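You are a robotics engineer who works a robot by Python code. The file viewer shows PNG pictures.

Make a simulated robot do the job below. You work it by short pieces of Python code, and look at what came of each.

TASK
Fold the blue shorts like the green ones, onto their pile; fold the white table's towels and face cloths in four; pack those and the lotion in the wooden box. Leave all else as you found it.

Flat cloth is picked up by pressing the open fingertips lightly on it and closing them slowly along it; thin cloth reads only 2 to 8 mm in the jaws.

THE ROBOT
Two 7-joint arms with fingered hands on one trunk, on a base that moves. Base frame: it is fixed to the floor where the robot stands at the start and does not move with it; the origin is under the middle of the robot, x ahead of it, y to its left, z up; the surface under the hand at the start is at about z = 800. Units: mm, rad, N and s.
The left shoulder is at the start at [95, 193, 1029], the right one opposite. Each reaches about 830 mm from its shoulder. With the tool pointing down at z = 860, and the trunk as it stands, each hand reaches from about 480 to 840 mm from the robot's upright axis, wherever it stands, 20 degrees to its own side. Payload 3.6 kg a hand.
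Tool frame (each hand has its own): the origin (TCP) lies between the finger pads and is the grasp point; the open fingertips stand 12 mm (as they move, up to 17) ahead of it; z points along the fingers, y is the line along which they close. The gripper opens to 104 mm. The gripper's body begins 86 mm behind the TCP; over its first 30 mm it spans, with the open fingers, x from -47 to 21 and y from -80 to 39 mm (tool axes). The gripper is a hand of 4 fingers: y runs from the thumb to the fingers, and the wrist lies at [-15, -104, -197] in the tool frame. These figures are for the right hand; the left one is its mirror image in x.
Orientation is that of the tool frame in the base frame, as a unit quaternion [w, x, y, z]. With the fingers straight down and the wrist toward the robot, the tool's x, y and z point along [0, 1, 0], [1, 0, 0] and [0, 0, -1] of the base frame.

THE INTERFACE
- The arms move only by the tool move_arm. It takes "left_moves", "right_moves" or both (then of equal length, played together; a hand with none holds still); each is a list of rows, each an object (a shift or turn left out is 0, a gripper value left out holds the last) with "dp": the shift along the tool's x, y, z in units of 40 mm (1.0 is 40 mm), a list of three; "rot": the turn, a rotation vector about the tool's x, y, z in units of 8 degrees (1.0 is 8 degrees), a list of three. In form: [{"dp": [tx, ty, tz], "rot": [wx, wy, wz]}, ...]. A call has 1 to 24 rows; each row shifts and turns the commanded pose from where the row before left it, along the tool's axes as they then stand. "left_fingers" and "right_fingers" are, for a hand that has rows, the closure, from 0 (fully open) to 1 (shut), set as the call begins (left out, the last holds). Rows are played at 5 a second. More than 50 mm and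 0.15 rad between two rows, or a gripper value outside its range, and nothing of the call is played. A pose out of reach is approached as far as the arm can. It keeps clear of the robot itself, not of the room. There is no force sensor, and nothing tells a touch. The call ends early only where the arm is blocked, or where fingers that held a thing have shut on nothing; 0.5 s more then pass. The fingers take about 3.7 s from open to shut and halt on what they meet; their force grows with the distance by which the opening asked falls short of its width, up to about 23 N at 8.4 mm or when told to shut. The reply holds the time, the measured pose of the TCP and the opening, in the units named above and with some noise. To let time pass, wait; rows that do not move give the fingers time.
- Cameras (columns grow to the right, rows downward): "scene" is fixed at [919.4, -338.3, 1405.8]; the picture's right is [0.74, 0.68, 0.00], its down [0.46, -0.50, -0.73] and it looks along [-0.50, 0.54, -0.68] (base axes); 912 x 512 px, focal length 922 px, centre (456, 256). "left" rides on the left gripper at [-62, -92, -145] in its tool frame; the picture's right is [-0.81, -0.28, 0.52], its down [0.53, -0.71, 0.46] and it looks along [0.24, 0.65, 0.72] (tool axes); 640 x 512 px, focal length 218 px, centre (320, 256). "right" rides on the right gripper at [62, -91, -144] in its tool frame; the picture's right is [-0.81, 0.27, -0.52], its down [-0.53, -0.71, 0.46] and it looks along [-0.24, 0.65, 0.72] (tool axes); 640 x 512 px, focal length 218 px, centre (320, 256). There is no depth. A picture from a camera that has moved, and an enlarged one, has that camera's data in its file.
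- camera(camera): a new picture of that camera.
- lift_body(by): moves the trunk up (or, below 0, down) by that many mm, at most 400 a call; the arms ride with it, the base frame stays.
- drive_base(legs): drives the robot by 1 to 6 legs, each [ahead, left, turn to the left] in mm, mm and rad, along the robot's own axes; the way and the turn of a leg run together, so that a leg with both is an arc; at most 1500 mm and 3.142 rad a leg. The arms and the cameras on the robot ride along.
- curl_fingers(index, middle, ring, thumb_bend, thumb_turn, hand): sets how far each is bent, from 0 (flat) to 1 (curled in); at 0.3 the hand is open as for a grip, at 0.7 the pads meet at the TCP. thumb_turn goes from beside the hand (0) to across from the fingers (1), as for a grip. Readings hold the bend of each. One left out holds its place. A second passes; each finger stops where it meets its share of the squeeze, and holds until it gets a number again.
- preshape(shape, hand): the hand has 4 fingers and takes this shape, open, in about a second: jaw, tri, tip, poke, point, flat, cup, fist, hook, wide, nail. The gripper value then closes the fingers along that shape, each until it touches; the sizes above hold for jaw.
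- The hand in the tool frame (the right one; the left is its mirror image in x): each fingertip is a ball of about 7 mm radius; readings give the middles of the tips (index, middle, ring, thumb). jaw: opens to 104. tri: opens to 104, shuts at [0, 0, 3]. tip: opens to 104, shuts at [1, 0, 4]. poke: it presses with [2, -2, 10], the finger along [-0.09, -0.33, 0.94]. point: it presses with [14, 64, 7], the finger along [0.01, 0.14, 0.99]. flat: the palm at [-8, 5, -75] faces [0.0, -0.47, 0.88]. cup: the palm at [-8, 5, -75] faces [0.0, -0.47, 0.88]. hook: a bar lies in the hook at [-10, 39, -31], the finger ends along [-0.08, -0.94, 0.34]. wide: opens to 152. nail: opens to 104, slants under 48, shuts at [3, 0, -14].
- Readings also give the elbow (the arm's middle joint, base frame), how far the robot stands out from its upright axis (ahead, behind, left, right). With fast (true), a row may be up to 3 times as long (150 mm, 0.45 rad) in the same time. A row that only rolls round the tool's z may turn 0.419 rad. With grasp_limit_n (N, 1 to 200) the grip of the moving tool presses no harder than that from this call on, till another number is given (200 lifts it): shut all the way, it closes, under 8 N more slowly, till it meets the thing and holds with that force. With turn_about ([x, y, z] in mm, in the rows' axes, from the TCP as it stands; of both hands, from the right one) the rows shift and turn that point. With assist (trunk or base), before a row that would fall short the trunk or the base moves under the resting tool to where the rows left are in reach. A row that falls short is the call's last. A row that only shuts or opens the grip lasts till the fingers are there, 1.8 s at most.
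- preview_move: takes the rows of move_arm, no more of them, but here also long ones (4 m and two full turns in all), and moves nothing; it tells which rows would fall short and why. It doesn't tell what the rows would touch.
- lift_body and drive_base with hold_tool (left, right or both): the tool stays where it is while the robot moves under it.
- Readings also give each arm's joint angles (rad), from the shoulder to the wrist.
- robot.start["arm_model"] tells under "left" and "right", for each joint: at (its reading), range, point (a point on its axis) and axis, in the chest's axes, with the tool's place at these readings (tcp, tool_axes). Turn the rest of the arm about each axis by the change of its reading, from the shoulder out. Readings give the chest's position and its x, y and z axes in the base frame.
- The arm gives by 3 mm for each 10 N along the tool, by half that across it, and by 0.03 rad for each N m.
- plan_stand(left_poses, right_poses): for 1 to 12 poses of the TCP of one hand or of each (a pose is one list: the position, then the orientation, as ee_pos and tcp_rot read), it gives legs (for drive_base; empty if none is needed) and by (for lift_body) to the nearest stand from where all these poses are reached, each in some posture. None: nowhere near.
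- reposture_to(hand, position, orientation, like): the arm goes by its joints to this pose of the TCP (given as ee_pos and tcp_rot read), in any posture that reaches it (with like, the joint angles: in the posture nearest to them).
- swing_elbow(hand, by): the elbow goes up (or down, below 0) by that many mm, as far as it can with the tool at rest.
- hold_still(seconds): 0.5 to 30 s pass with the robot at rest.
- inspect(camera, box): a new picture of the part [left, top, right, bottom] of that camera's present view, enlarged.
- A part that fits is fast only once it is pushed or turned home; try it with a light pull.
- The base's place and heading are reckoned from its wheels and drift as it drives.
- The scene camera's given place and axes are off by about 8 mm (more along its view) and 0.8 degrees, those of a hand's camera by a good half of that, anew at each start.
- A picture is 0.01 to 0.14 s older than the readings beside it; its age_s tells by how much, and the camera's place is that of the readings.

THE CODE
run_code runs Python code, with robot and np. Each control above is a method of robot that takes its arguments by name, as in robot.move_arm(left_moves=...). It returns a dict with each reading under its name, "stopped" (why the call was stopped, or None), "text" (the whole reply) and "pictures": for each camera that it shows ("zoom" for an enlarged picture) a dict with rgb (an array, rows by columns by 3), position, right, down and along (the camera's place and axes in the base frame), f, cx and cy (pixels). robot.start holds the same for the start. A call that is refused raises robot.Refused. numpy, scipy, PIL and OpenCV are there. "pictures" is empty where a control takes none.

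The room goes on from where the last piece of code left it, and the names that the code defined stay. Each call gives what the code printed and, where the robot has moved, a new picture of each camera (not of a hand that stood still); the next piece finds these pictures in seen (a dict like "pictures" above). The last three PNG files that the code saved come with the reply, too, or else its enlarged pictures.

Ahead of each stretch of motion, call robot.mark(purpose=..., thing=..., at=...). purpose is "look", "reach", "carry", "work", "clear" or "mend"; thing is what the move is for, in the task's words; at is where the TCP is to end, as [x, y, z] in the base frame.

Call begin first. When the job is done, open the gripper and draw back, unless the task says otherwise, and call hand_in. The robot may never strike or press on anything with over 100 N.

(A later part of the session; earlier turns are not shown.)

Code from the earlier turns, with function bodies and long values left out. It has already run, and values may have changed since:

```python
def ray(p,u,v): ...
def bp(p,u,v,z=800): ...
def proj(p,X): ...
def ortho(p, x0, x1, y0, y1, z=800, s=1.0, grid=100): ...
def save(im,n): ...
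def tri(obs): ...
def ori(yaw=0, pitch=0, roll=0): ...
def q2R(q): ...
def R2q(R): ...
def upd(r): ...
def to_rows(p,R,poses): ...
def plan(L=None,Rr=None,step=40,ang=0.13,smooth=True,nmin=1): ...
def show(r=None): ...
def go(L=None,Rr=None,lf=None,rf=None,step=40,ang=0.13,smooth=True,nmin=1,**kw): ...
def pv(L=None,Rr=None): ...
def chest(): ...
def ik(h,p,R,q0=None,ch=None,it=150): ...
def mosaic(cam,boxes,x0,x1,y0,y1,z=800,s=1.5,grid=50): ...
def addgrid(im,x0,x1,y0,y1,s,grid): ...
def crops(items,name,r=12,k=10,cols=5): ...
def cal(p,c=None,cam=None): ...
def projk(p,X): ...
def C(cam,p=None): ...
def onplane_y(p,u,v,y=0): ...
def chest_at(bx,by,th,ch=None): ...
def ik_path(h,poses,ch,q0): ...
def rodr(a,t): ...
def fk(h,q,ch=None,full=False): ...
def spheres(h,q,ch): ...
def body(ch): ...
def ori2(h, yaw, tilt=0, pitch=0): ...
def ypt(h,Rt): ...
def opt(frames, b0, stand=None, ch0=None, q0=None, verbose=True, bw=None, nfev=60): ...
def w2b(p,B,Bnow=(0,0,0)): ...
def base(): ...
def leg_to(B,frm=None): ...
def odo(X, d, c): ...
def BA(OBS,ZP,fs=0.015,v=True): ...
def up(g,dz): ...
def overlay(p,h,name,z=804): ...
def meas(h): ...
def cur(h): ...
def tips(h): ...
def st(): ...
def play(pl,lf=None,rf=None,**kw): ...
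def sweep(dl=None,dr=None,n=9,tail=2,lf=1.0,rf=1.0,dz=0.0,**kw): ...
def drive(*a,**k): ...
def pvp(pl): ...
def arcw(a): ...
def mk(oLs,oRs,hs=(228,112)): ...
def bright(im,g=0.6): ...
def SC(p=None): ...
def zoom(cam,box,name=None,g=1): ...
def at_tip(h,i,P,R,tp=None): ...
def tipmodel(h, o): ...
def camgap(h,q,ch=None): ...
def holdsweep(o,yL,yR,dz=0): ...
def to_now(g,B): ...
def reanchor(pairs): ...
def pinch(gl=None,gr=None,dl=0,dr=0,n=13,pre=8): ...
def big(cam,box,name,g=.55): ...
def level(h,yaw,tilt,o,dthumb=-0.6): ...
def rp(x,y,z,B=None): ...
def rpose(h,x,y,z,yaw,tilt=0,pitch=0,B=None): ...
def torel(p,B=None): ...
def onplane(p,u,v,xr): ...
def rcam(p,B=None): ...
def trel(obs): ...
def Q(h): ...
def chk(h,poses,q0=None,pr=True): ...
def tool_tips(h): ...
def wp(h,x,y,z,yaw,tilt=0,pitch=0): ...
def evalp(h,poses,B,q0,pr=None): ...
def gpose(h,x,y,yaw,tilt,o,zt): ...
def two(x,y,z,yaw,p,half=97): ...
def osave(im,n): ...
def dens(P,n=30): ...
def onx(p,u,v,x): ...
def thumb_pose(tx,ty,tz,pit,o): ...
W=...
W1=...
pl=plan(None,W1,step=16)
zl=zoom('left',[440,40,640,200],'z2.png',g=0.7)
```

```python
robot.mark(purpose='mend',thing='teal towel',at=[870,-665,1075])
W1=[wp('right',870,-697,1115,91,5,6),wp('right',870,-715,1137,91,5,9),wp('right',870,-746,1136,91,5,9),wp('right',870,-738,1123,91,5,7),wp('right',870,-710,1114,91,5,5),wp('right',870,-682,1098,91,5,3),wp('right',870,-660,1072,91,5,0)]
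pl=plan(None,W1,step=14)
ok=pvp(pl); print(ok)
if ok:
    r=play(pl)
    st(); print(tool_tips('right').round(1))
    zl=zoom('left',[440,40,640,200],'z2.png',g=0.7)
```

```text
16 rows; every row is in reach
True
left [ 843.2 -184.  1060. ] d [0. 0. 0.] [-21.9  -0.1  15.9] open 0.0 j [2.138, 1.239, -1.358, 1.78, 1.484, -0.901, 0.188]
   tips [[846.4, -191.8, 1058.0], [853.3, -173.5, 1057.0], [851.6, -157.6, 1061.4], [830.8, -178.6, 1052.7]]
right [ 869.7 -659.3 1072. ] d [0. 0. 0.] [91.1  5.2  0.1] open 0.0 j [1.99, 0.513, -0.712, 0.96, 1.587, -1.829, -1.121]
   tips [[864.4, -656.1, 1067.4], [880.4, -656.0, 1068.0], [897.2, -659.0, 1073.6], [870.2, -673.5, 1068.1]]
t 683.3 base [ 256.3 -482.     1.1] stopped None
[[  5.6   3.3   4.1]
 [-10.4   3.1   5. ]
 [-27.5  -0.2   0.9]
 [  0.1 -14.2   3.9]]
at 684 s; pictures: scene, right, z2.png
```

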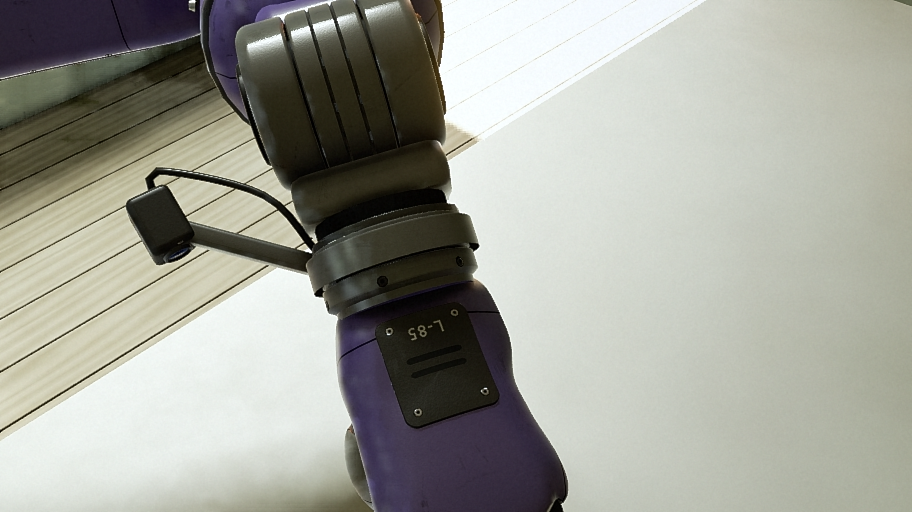

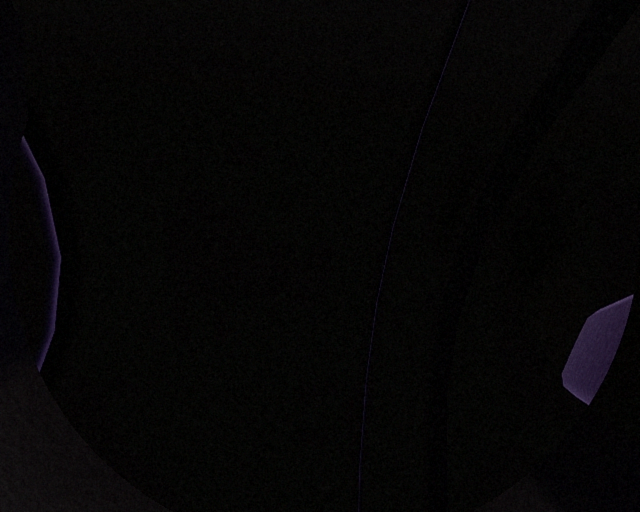

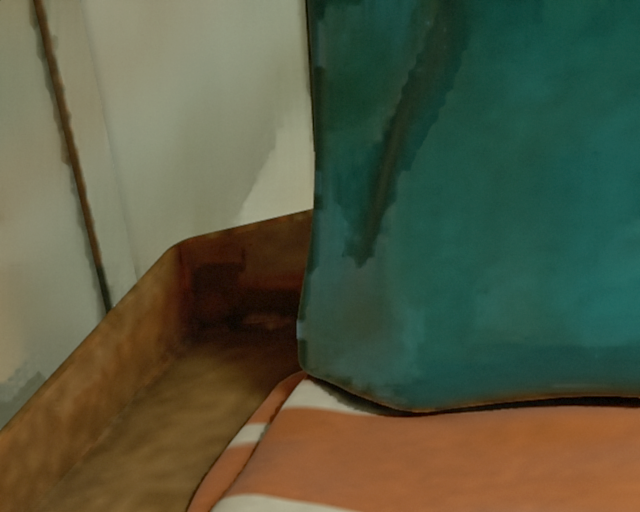

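```python
robot.mark(purpose='carry',thing='teal towel',at=[870,-520,930])
W1=[wp('right',870,-605,1012,91,5,-7),wp('right',870,-520,930,91,5,-19)]
pl=plan(None,W1,step=20)
ok=pvp(pl); print(ok)
if ok:
    r=play(pl)
    st(); print(tool_tips('right').round(1))
    zl=zoom('left',[440,60,640,260],'z2.png',g=0.7)
```

```text
10 rows; every row is in reach
True
left [ 843.2 -184.  1060. ] d [0. 0. 0.] [-21.9  -0.1  15.9] open 0.0 j [2.138, 1.239, -1.358, 1.78, 1.484, -0.901, 0.188]
   tips [[846.4, -191.8, 1058.0], [853.3, -173.5, 1057.0], [851.6, -157.6, 1061.4], [830.8, -178.6, 1052.7]]
right [ 869.5 -520.8  929.4] d [0. 0. 0.] [ 91.1   5.  -19.2] open 0.0 j [1.847, 0.241, -1.0, 1.066, 1.288, -1.618, -0.899]
   tips [[863.4, -519.0, 925.4], [879.7, -520.1, 925.9], [897.0, -520.0, 930.9], [870.0, -535.5, 930.4]]
t 686.8 base [ 256.3 -482.     1.1] stopped None
[[  6.3   3.1   2.6]
 [ -9.9   1.6   4. ]
 [-27.5  -0.2   0.9]
 [  0.1 -14.2   3.9]]
at 687 s; pictures: scene, right, z2.png
```

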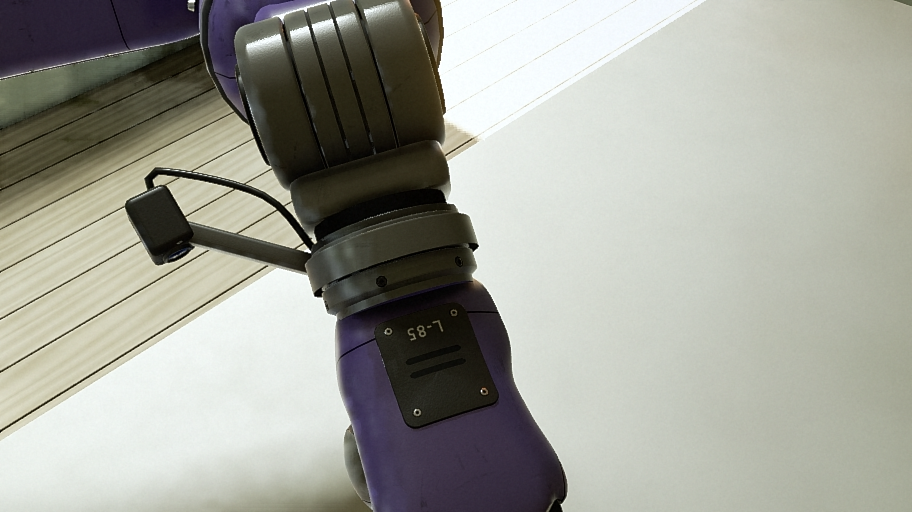

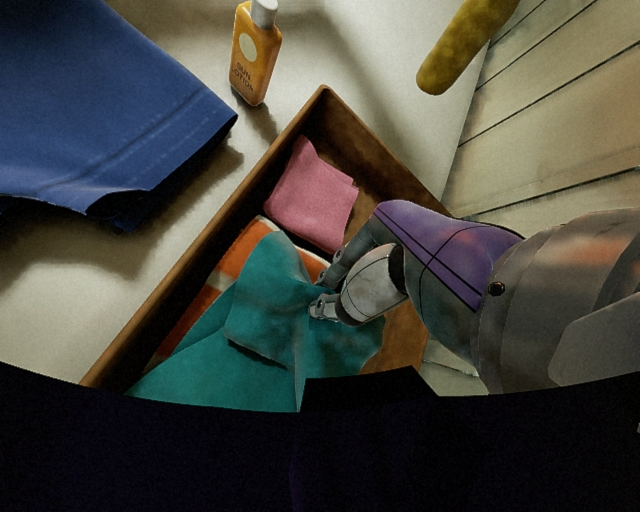

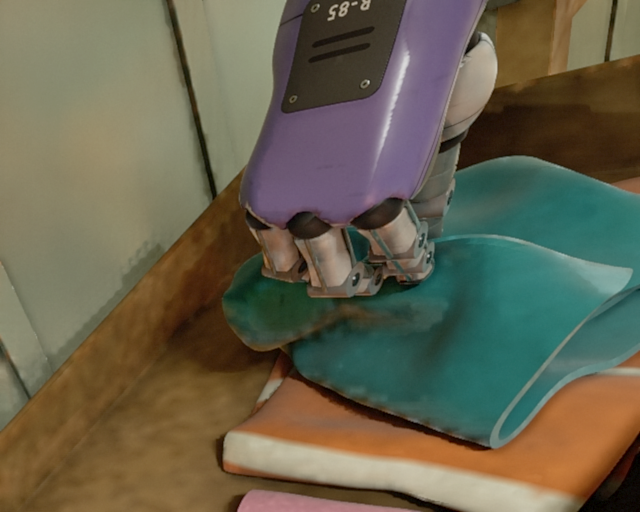

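```python
for uv in [(450,180),(520,157),(600,182)]:
    print(uv,[bp(zl,*uv,z).round(0).tolist() for z in (850,860,870)])
print('bend',bp(zl,495,447,842).round(0),bp(zl,300,372,845).round(0))
cr=C('right',seen['right'])
print('near corner',tri([(cr,226,337),(zl,632,270)]))
zr=zoom('right',[100,200,420,420],'z3.png',g=0.7)
```

```text
(450, 180) [[938.0, -717.0, 850.0], [931.0, -701.0, 860.0], [924.0, -685.0, 870.0]]
(520, 157) [[911.0, -734.0, 850.0], [905.0, -717.0, 860.0], [898.0, -701.0, 870.0]]
(600, 182) [[862.0, -696.0, 850.0], [857.0, -680.0, 860.0], [853.0, -665.0, 870.0]]
bend [ 818. -488.  842.] [ 926. -522.  845.]
near corner (array([ 821.42197459, -591.96255095,  867.53490246]), [array([-6.8, -2.3]), array([-20.6,   0.2])])
at 687 s; pictures: z3.png
```

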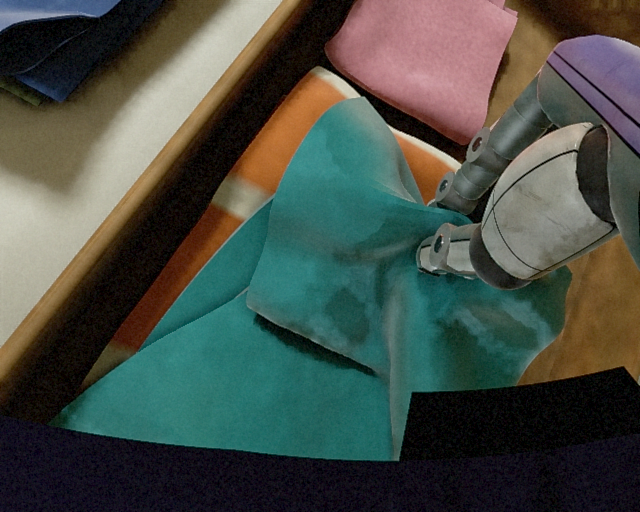

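```python
robot.mark(purpose='carry',thing='teal towel',at=[868,-448,915])
W1=[wp('right',869,-480,930,90,5,-26),wp('right',868,-448,918,88,5,-34)]
pl=plan(None,W1,step=14)
ok=pvp(pl); print(ok)
if ok:
    r=play(pl)
    st(); print(tool_tips('right').round(1))
    zl=zoom('left',[420,80,640,290],'z2.png',g=0.7)
```

```text
6 rows; every row is in reach
True
left [ 843.2 -184.  1060.1] d [0. 0. 0.] [-21.9  -0.1  15.9] open 0.0 j [2.14, 1.239, -1.358, 1.78, 1.484, -0.902, 0.188]
   tips [[846.4, -191.8, 1058.1], [853.3, -173.5, 1057.1], [851.6, -157.6, 1061.5], [830.8, -178.6, 1052.8]]
right [ 868.3 -447.   917.5] d [0. 0. 0.] [ 87.9   5.  -34.1] open 0.0 j [1.998, -0.117, -1.258, 0.653, 1.239, -1.597, -0.833]
   tips [[862.3, -446.0, 913.2], [878.5, -447.8, 914.0], [895.8, -447.4, 918.8], [868.0, -460.9, 922.2]]
t 689.3 base [ 256.3 -482.     1.1] stopped None
[[  6.3   3.1   2.6]
 [ -9.9   1.6   4. ]
 [-27.5  -0.2   0.9]
 [  0.1 -14.2   3.9]]
at 689 s; pictures: scene, right, z2.png
```

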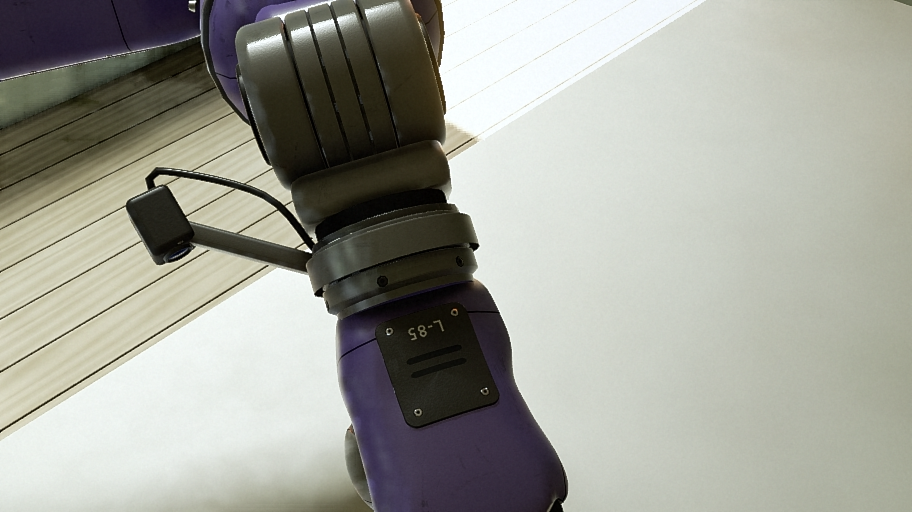

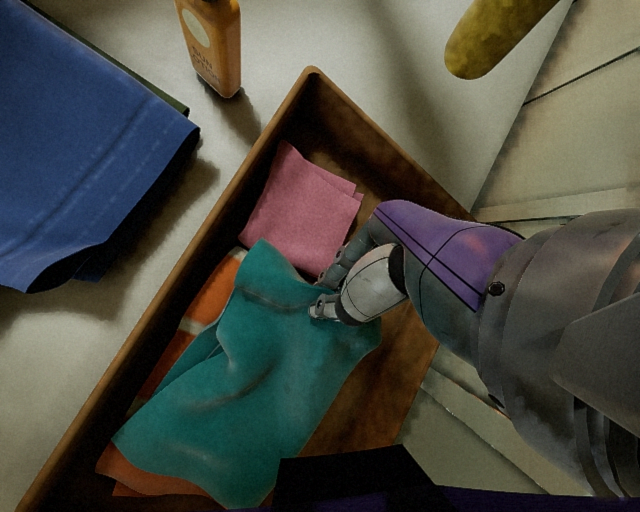

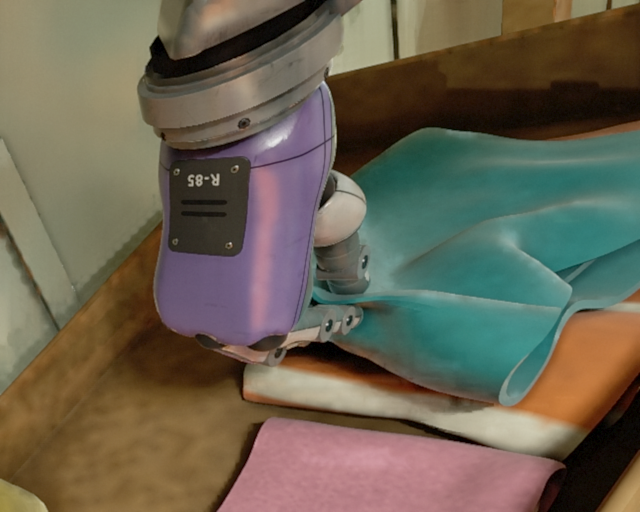

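```python
zr=zoom('right',[80,220,420,512],'z3.png',g=0.65)
cr=C('right',seen['right'])
osave(bright(np.array(ortho(cr,740,1040,-780,-380,z=855,s=2,grid=50)),0.6),'o.png')
print('corner',tri([(cr,236,288),(zl,565,308)]))
print('bend',tri([(cr,262,240),(zl,508,403)]))
```

```text
corner (array([ 800.46018376, -480.92099668,  900.59309846]), [array([-3.8, -0.8]), array([-10.8,   0.4])])
bend (array([ 797.96739408, -435.50010277,  884.54897052]), [array([-2.5, -0.7]), array([-7.5, -0.6])])
at 689 s; pictures: z3.png, o.png
```

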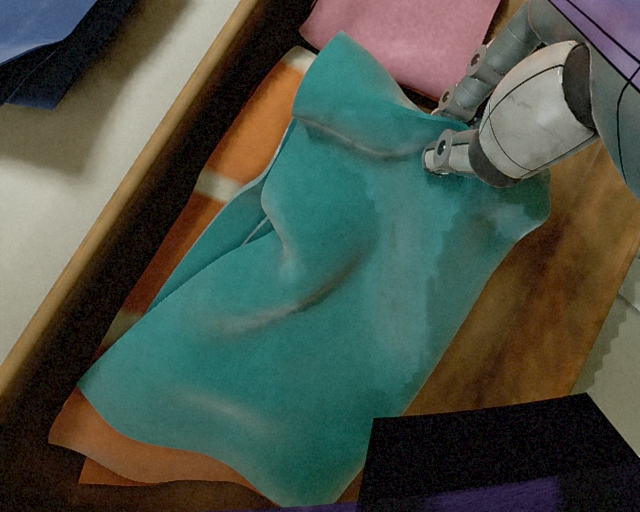

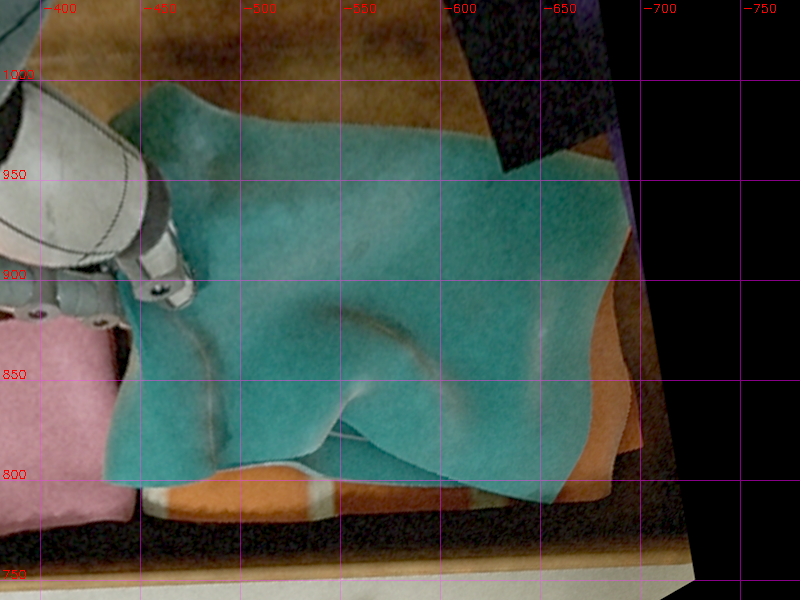

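```python
robot.mark(purpose='carry',thing='teal towel',at=[874,-410,885])
W1=[wp('right',872,-422,908,86,5,-37),wp('right',874,-408,886,84,5,-38)]
pl=plan(None,W1,step=10)
ok=pvp(pl); print(ok)
if ok:
    r=play(pl)
    st(); print(tool_tips('right').round(1))
    zl=zoom('left',[400,100,640,330],'z2.png',g=0.7)
    cr=C('right',robot.camera(camera='right')['pictures']['right'])
    osave(bright(np.array(ortho(cr,740,1040,-780,-340,z=855,s=2,grid=50)),0.6),'o.png')
```

```text
6 rows; right hand would fall short: row 3, 4, 5, 6 (row 3: the arm is stretched; short by 6.0 mm and 0.017 rad; no clear posture reaches the last pose from here; it does with the base 100.0 mm ahead and 0.0 to the left; it does with the tool turned by [0.332, -0.314, 0.244] rad about the base axes; with assist the robot looks for a place from which the rows are in reach)
False
at 689 s; pictures: scene
```

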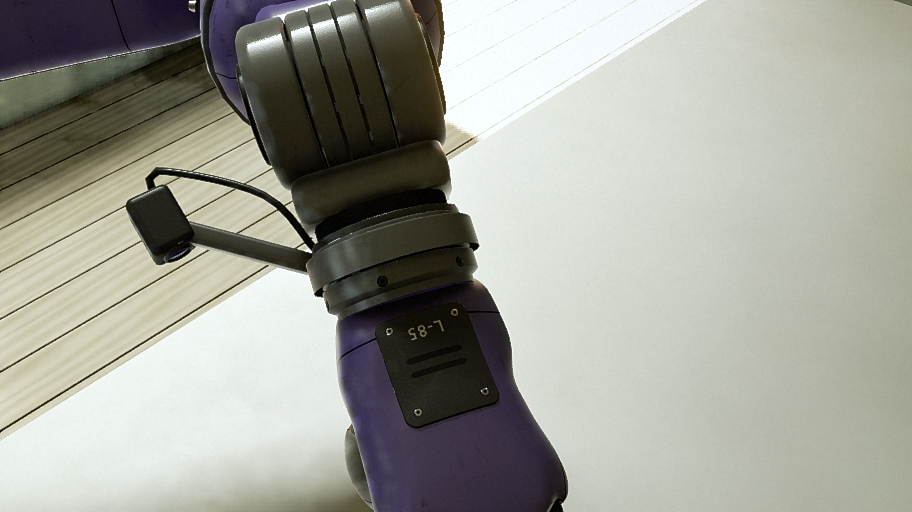

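```python
W1=[wp('right',868,-424,908,86,7,-31),wp('right',868,-406,886,84,8,-29)]
pl=plan(None,W1,step=10)
ok=pvp(pl); print(ok)
if ok:
    r=play(pl)
    st(); print(tool_tips('right').round(1))
    zl=zoom('left',[400,100,640,330],'z2.png',g=0.7)
    cr=C('right',robot.camera(camera='right')['pictures']['right'])
    osave(bright(np.array(ortho(cr,740,1040,-780,-340,z=855,s=2,grid=50)),0.6),'o.png')
```

```text
6 rows; every row is in reach
True
left [ 843.2 -184.2 1060.1] d [0. 0. 0.] [-21.9  -0.1  15.9] open 0.0 j [2.14, 1.239, -1.358, 1.78, 1.484, -0.901, 0.188]
   tips [[846.4, -192.0, 1058.1], [853.3, -173.7, 1057.1], [851.6, -157.8, 1061.5], [830.8, -178.8, 1052.8]]
right [ 867.2 -406.3  886.2] d [0. 0. 0.] [ 84.3   8.  -28.9] open 0.0 j [2.004, -0.143, -1.457, 0.658, 1.412, -1.391, -0.733]
   tips [[861.9, -406.6, 881.1], [877.5, -407.2, 883.2], [894.5, -407.8, 888.9], [866.2, -420.6, 889.7]]
t 691.2 base [ 256.3 -482.1    1.1] stopped None
[[  5.9   1.8   4.1]
 [ -9.9   1.6   4. ]
 [-27.5  -0.2   0.9]
 [  0.1 -14.2   3.9]]
at 691 s; pictures: scene, right, z2.png, o.png
```

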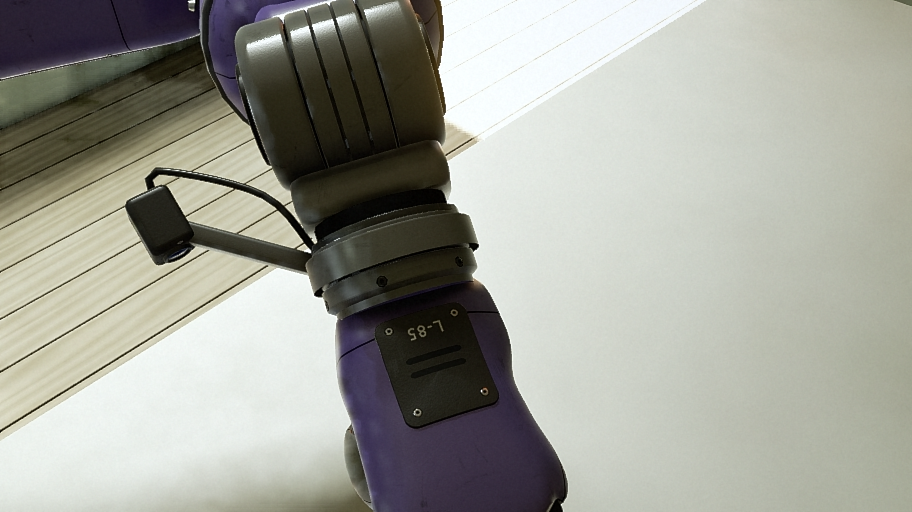

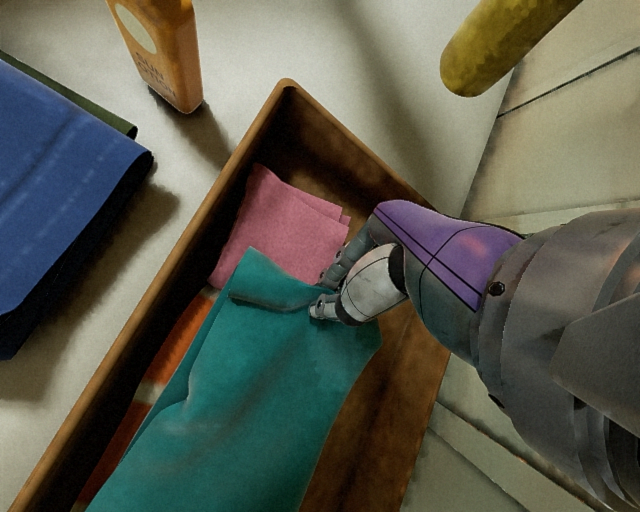

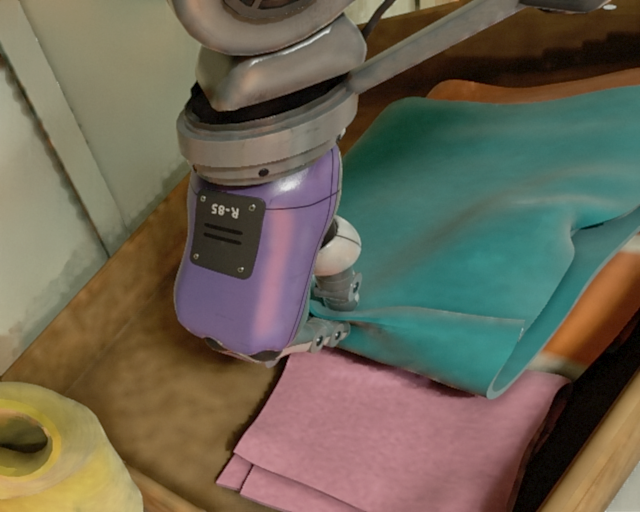

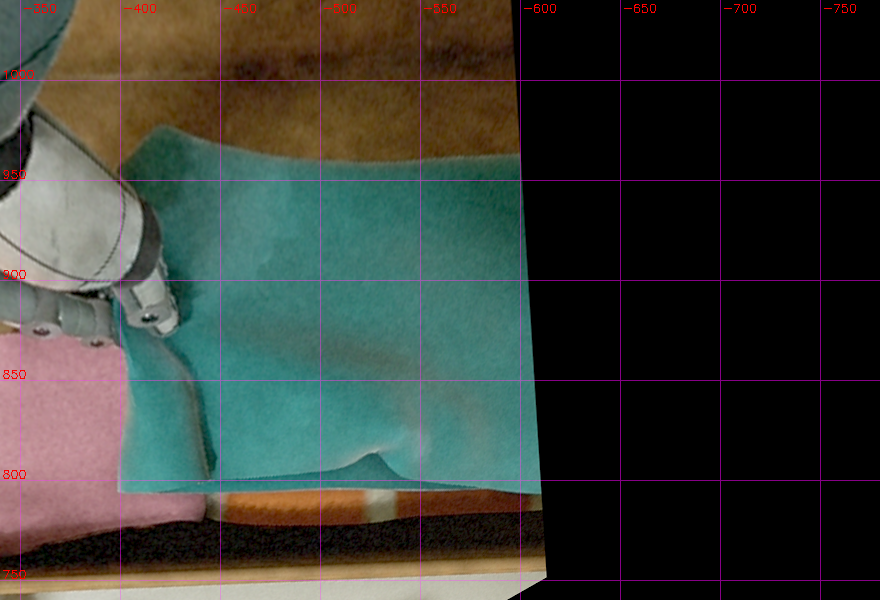

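```python
robot.mark(purpose='carry',thing='teal towel',at=[866,-400,868])
r=go(None,[wp('right',866,-400,868,84,8,-29)],step=10)
robot.mark(purpose='clear',thing='teal towel',at=[850,-365,930])
W=[wp('right',866,-399,869,84,8,-29),wp('right',865,-394,873,84,8,-29)]
r=go(None,W,rf=0.68,step=1.6)
W=[wp('right',860,-372,890,84,8,-26),wp('right',850,-365,925,82,8,-18),wp('right',820,-400,985,70,5,-6)]
pl=plan(None,W,step=18); ok=pvp(pl); print(ok)
if ok: r=play(pl)
st()
zl=zoom('left',[400,80,640,330],'z2.png',g=0.7)
```

```text
9 rows; every row is in reach
True
left [ 843.3 -183.7 1059.8] d [0. 0. 0.] [-21.9  -0.1  15.9] open 0.0 j [2.138, 1.239, -1.358, 1.78, 1.484, -0.901, 0.188]
   tips [[846.5, -191.5, 1057.8], [853.4, -173.2, 1056.8], [851.7, -157.3, 1061.2], [830.9, -178.3, 1052.5]]
right [ 819.4 -399.8  985.1] d [0. 0. 0.] [69.9  5.1 -6.3] open 34.7 j [2.068, 0.272, -1.346, 1.4, 1.475, -1.236, -0.119]
   tips [[823.3, -375.0, 977.9], [838.1, -381.8, 979.5], [853.4, -386.3, 985.1], [810.6, -423.6, 984.4]]
t 696.6 base [ 256.3 -482.     1.1] stopped None
at 697 s; pictures: scene, right, z2.png
```

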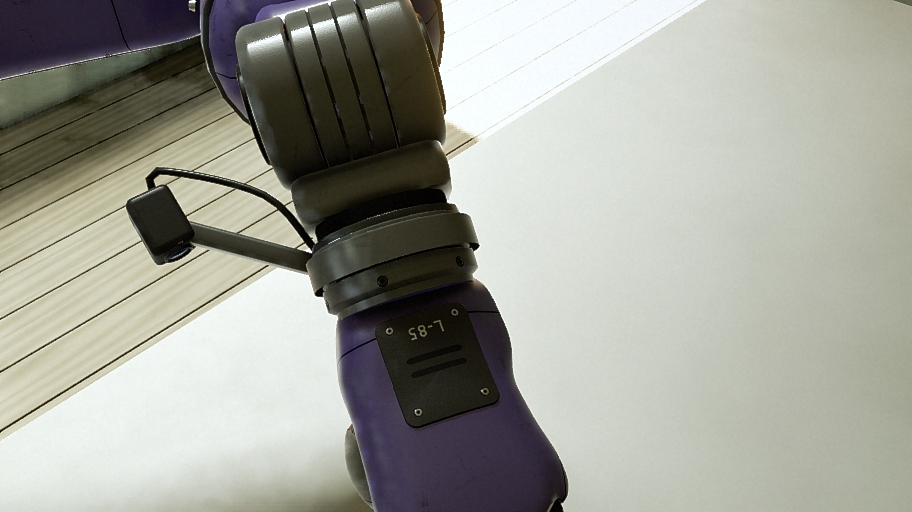

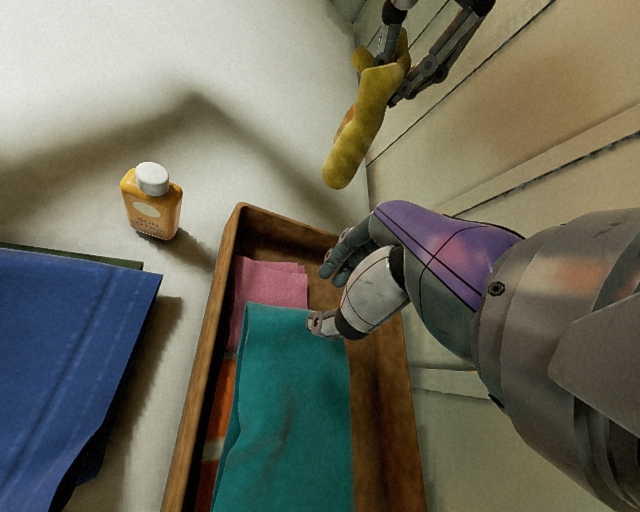

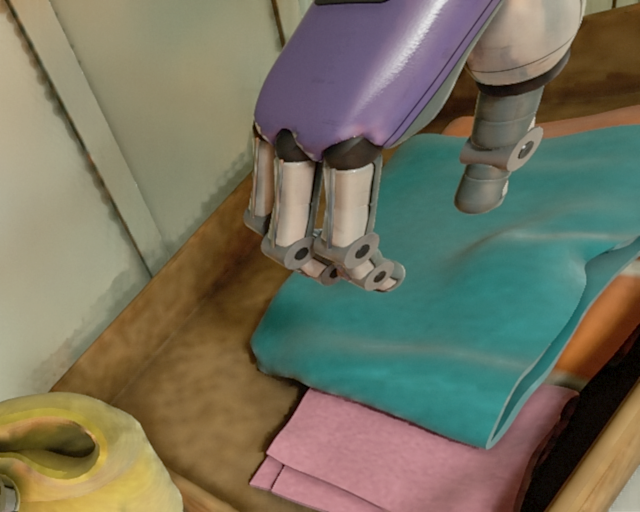

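```python
cr=C('right',seen['right'])
zr=zoom('right',[95,150,215,246],'z3.png',g=0.9)
osave(bright(np.array(ortho(cr,720,1120,-620,-230,z=850,s=2,grid=50)),0.6),'o.png')
print('cap',[bp(cr,152,171,z).round(0) for z in (919,922)])
print('rim',[bp(cr,*uv,881).round(0) for uv in [(242,207),(170,500),(402,315),(424,500)]])
print('wall base',[bp(cr,*uv,800).round(0) for uv in [(358,100),(368,190)]])
```

```text
cap [array([ 661., -298.,  919.]), array([ 661., -300.,  922.])]
rim [array([ 750., -274.,  881.]), array([ 752., -555.,  881.]), array([1061., -372.,  881.]), array([1065., -617.,  881.])]
wall base [array([1053.,  401.,  800.]), array([1078.,   -8.,  800.])]
at 697 s; pictures: z3.png, o.png
```

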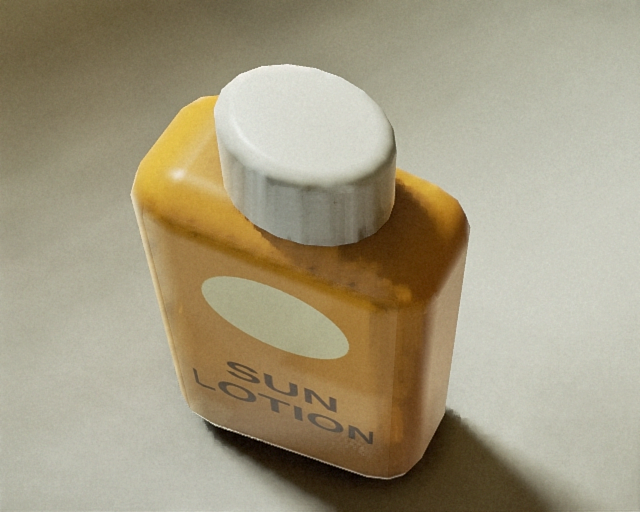

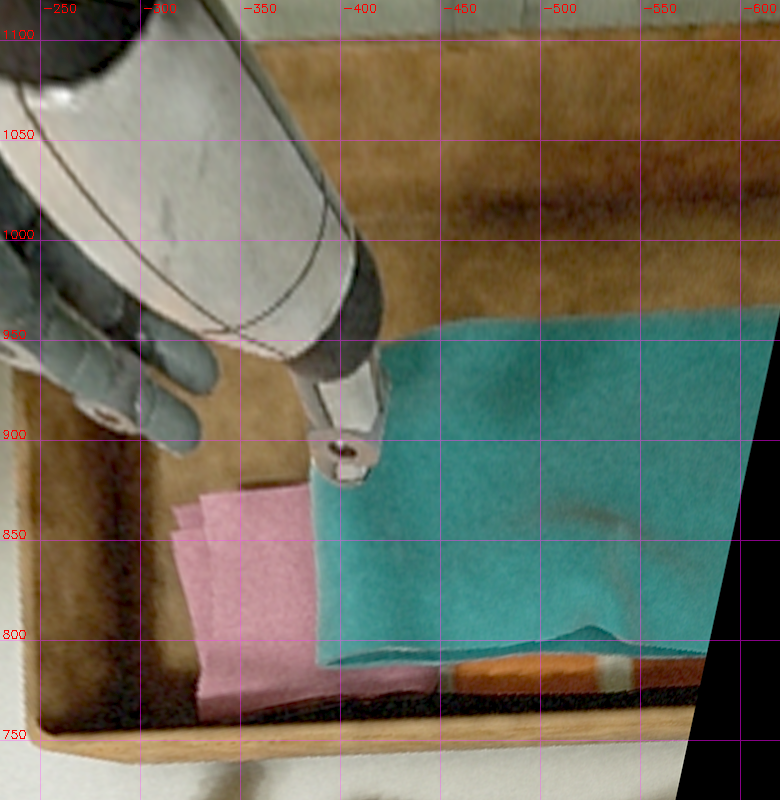

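```python
for uv in [(188,405),(205,418),(385,477),(405,477),(422,458),(445,412)]:
    print(uv,bp(zr,*uv,801).round(1))
for z in (888,894,900): print(z,[bp(zr,*uv,z).round(0).tolist() for uv in [(133,192),(160,222),(385,305),(420,305),(468,228)]])
print('cap',bp(zr,306,118,921).round(1),bp(zr,218,100,921).round(1),bp(zr,395,140,921).round(1))
```

```text
(188, 405) [ 635.  -308.5  801. ]
(205, 418) [ 639.  -310.7  801. ]
(385, 477) [ 677.  -313.6  801. ]
(405, 477) [ 680.9 -312.2  801. ]
(422, 458) [ 682.9 -305.8  801. ]
(445, 412) [ 683.9 -291.1  801. ]
888 [[636.0, -307.0, 888.0], [641.0, -311.0, 888.0], [677.0, -313.0, 888.0], [682.0, -310.0, 888.0], [685.0, -289.0, 888.0]]
894 [[638.0, -310.0, 894.0], [643.0, -314.0, 894.0], [678.0, -316.0, 894.0], [683.0, -314.0, 894.0], [685.0, -293.0, 894.0]]
900 [[640.0, -314.0, 900.0], [645.0, -318.0, 900.0], [679.0, -320.0, 900.0], [684.0, -317.0, 900.0], [686.0, -297.0, 900.0]]
cap [ 661.4 -300.4  921. ] [ 650.  -303.3  921. ] [ 673.9 -297.9  921. ]
at 697 s; pictures: none, as the robot has not moved
```

```python
gL=wp('right',652.5,-297.5,872,86,0,12)
gP=wp('right',1011,-552,884.5,2,0,12)
W=[wp('right',730,-340,985,80,2,4),up(gL,85)]
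print(pvp(plan(None,W+[gL,up(gL,100),up(gP,95),gP],step=80,ang=0.3)))
robot.mark(purpose='reach',thing='lotion',at=[652.5,-297.5,872])
pl=plan(None,W,step=28); ok=pvp(pl); print(ok)
if ok: r=play(pl,None,0.45)
st()
zr=zoom('right',[240,230,420,374],'z3.png',g=0.9)
```

```text
13 rows; every row is in reach
True
8 rows; every row is in reach
True
left [ 843.  -184.  1060.1] d [0. 0. 0.] [-21.9  -0.1  15.9] open 0.0 j [2.14, 1.239, -1.358, 1.78, 1.484, -0.902, 0.188]
   tips [[846.2, -191.8, 1058.1], [853.1, -173.5, 1057.1], [851.4, -157.6, 1061.5], [830.6, -178.6, 1052.8]]
right [ 652.  -297.7  957.7] d [0. 0. 0.] [86.1  0.  12.1] open 55.4 j [1.838, 0.283, -1.326, 1.908, 1.306, -0.956, 0.101]
   tips [[648.0, -262.4, 961.3], [665.5, -262.2, 961.8], [682.3, -264.6, 965.8], [650.1, -332.3, 947.0]]
t 698.7 base [ 256.3 -482.     1.1] stopped None
at 699 s; pictures: scene, right, z3.png
```

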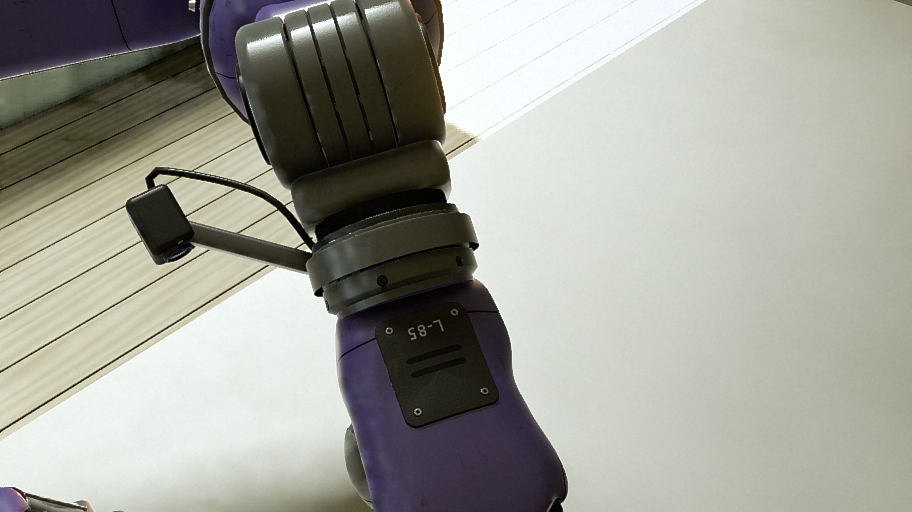

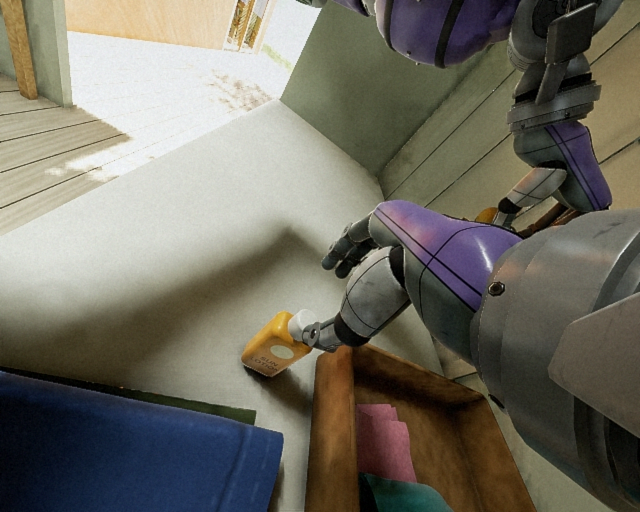

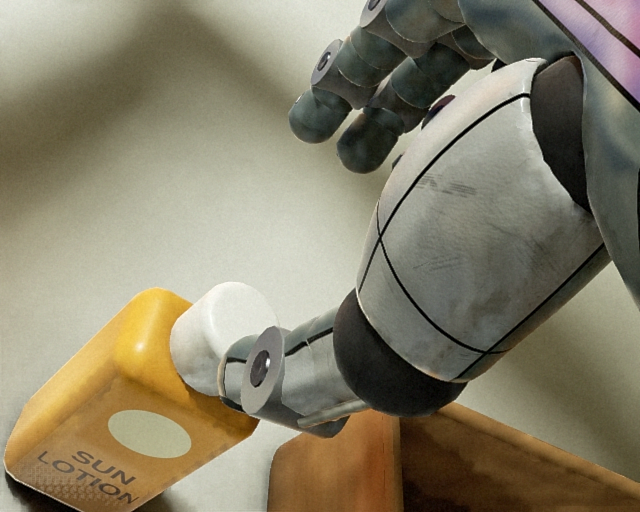

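```python
print(bp(zr,240,318,921).round(1), bp(zr,8,466,801).round(1))
gL=wp('right',652.5,-298,873,86,0,5)
gP=wp('right',1011,-552,885.5,2,0,5)
print(pvp(plan(None,[gL,up(gL,100),up(gP,95),gP],step=80,ang=0.3)))
robot.mark(purpose='reach',thing='lotion',at=[652.5,-298,873])
r=go(None,[up(gL,45),gL],step=18)
st()
r=go(None,[gL],rf=1.0,nmin=9,grasp_limit_n=14)
st(); print(tool_tips('right').round(1))
zr=zoom('right',[240,230,420,374],'z3.png',g=0.9)
```

```text
[ 656.4 -300.7  921. ] [ 637.8 -309.1  801. ]
10 rows; every row is in reach
True
left [ 843.2 -184.1 1060.1] d [0. 0. 0.] [-21.9  -0.1  15.9] open 0.0 j [2.14, 1.239, -1.358, 1.78, 1.484, -0.902, 0.188]
   tips [[846.4, -191.9, 1058.1], [853.3, -173.6, 1057.1], [851.6, -157.7, 1061.5], [830.8, -178.7, 1052.8]]
right [ 653.7 -298.3  871.7] d [0. 0. 0.] [86.2 -0.1  5.4] open 55.4 j [1.744, 0.234, -1.443, 1.806, 1.208, -0.949, 0.052]
   tips [[649.6, -262.9, 871.2], [667.1, -262.5, 871.5], [684.0, -264.4, 875.6], [651.8, -333.9, 865.1]]
t 700.2 base [ 256.3 -482.     1.1] stopped None
left [ 843.2 -184.  1060. ] d [0. 0. 0.] [-21.9  -0.1  15.9] open 0.0 j [2.14, 1.239, -1.358, 1.78, 1.484, -0.902, 0.188]
   tips [[846.4, -191.8, 1058.0], [853.3, -173.5, 1057.0], [851.6, -157.6, 1061.4], [830.8, -178.6, 1052.7]]
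right [ 652.  -297.9  872.6] d [0. 0. 0.] [85.9 -0.1  5. ] open 25.2 j [1.745, 0.23, -1.443, 1.813, 1.199, -0.958, 0.072]
   tips [[649.0, -278.3, 870.0], [664.1, -280.0, 870.2], [681.1, -282.7, 874.5], [649.7, -320.3, 866.9]]
t 704.1 base [ 256.3 -482.     1.1] stopped None
[[  4.4  19.    4.3]
 [-10.8  18.4   4. ]
 [-27.9  17.4  -0.4]
 [  0.7 -22.9   3.7]]
at 704 s; pictures: scene, right, z3.png
```

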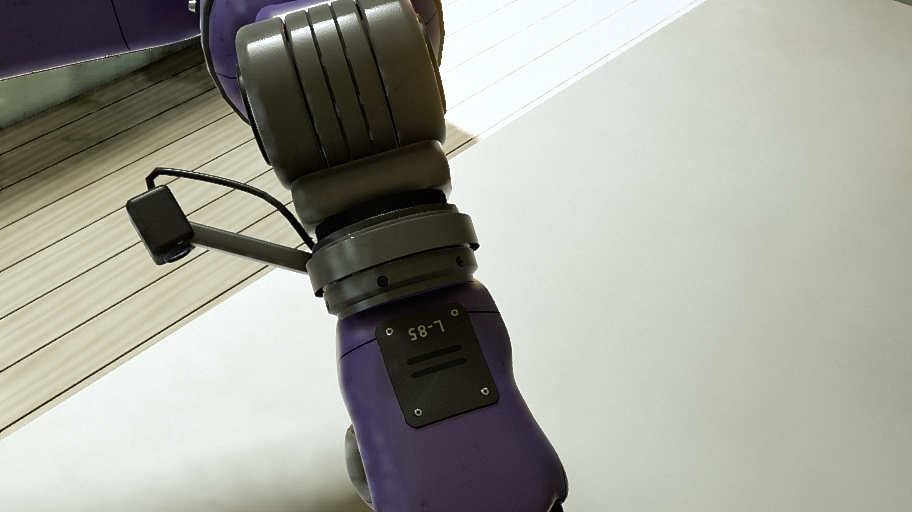

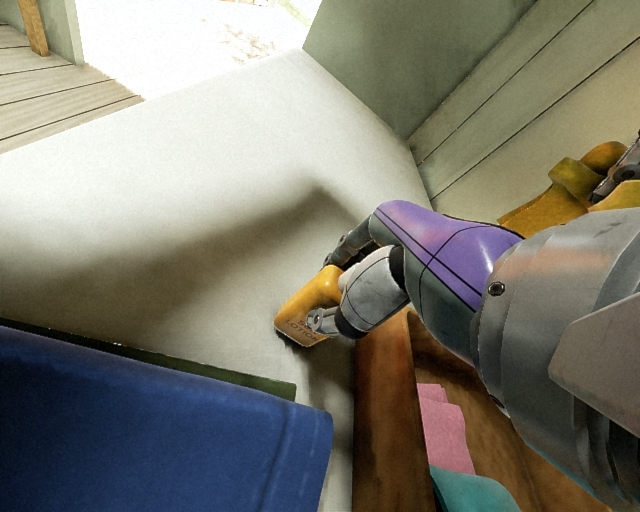

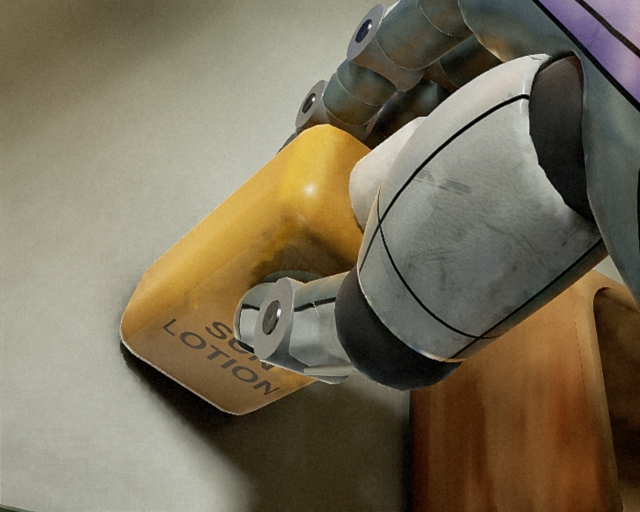

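```python
robot.mark(purpose='carry',thing='lotion',at=[1011,-552,886])
W=[up(gL,50),wp('right',690,-330,975,78,0,5),wp('right',860,-460,985,35,0,5),wp('right',1005,-550,965,3,0,5)]
pl=plan(None,W,step=28); ok=pvp(pl); print(ok)
if ok: r=play(pl)
st(); print(tool_tips('right').round(1))
zl=zoom('left',[380,20,600,240],'z2.png',g=0.7)
```

```text
19 rows; every row is in reach
True
left [ 843.3 -184.2 1060.1] d [0. 0. 0.] [-21.9  -0.1  15.9] open 0.0 j [2.138, 1.239, -1.358, 1.78, 1.482, -0.901, 0.188]
   tips [[846.5, -192.0, 1058.1], [853.4, -173.7, 1057.1], [851.7, -157.8, 1061.5], [830.9, -178.8, 1052.8]]
right [1004.6 -550.   968.5] d [0. 0. 0.] [2.9 0.5 5.1] open 26.0 j [2.019, 0.286, -1.328, 0.962, 0.925, -1.121, 0.691]
   tips [[1022.5, -541.9, 966.5], [1023.8, -559.9, 966.3], [1023.3, -577.0, 970.7], [981.0, -551.2, 962.8]]
t 708.3 base [ 256.3 -482.     1.1] stopped None
[[  7.2  18.    3.5]
 [-10.8  18.4   4. ]
 [-27.9  17.4  -0.4]
 [  0.  -24.    3.6]]
at 709 s; pictures: scene, right, z2.png
```

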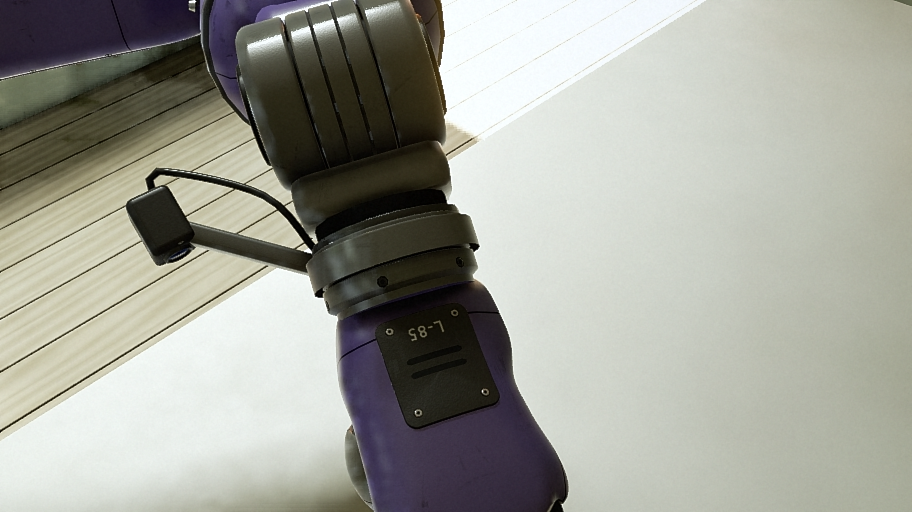

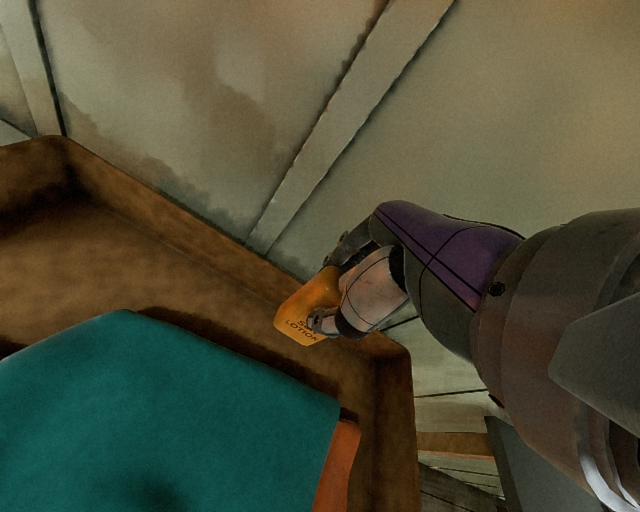

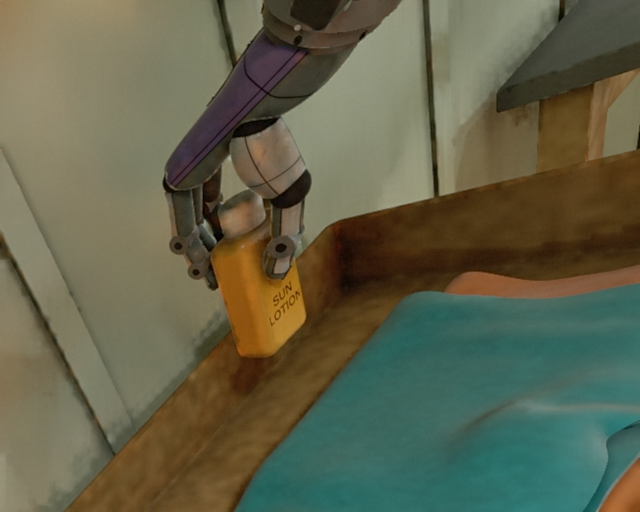

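```python
cr=C('right',seen['right'])
print('teal',[bp(cr,*uv,850).round(0) for uv in [(130,310),(230,355),(290,380),(338,402)]])
print('rim',[bp(cr,*uv,881).round(0) for uv in [(62,137),(160,196),(260,258),(408,348)]])
print('floor',[bp(cr,*uv,812).round(0) for uv in [(85,205),(200,268),(375,360)]])
```

```text
teal [array([ 957., -420.,  850.]), array([ 963., -522.,  850.]), array([ 969., -596.,  850.]), array([ 973., -666.,  850.])]
rim [array([1056., -260.,  881.]), array([1062., -359.,  881.]), array([1067., -489.,  881.]), array([1080., -757.,  881.])]
floor [array([1042., -286.,  812.]), array([1049., -431.,  812.]), array([1073., -754.,  812.])]
at 709 s; pictures: none, as the robot has not moved
```

```python
gP=wp('right',1015,-552,884.0,2,0,5)
robot.mark(purpose='carry',thing='lotion',at=[1015,-552,884])
r=go(None,[up(gP,50),up(gP,12)],step=18)
r=go(None,[gP],step=4)
st(); print(tool_tips('right').round(1))
zl=zoom('left',[400,60,580,240],'z2.png',g=0.7)
zr=zoom('right',[240,230,420,374],'z3.png',g=0.7)
```

```text
left [ 843.3 -184.  1060. ] d [0. 0. 0.] [-21.9  -0.1  15.9] open 0.0 j [2.138, 1.239, -1.358, 1.78, 1.484, -0.901, 0.188]
   tips [[846.5, -191.8, 1058.0], [853.4, -173.5, 1057.0], [851.7, -157.6, 1061.4], [830.9, -178.6, 1052.7]]
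right [1015.2 -552.4  884.5] d [0. 0. 0.] [1.9 0.  5.3] open 25.2 j [1.887, 0.236, -1.333, 0.831, 0.846, -0.962, 0.7]
   tips [[1033.2, -544.6, 882.7], [1034.2, -562.6, 882.2], [1033.3, -579.9, 884.8], [991.6, -553.2, 878.7]]
t 711.2 base [ 256.3 -482.     1.1] stopped None
[[  7.2  18.    3.5]
 [-10.8  18.4   4. ]
 [-28.1  17.1   1.3]
 [ -0.  -24.    3.6]]
at 711 s; pictures: scene, right, z2.png, z3.png
```

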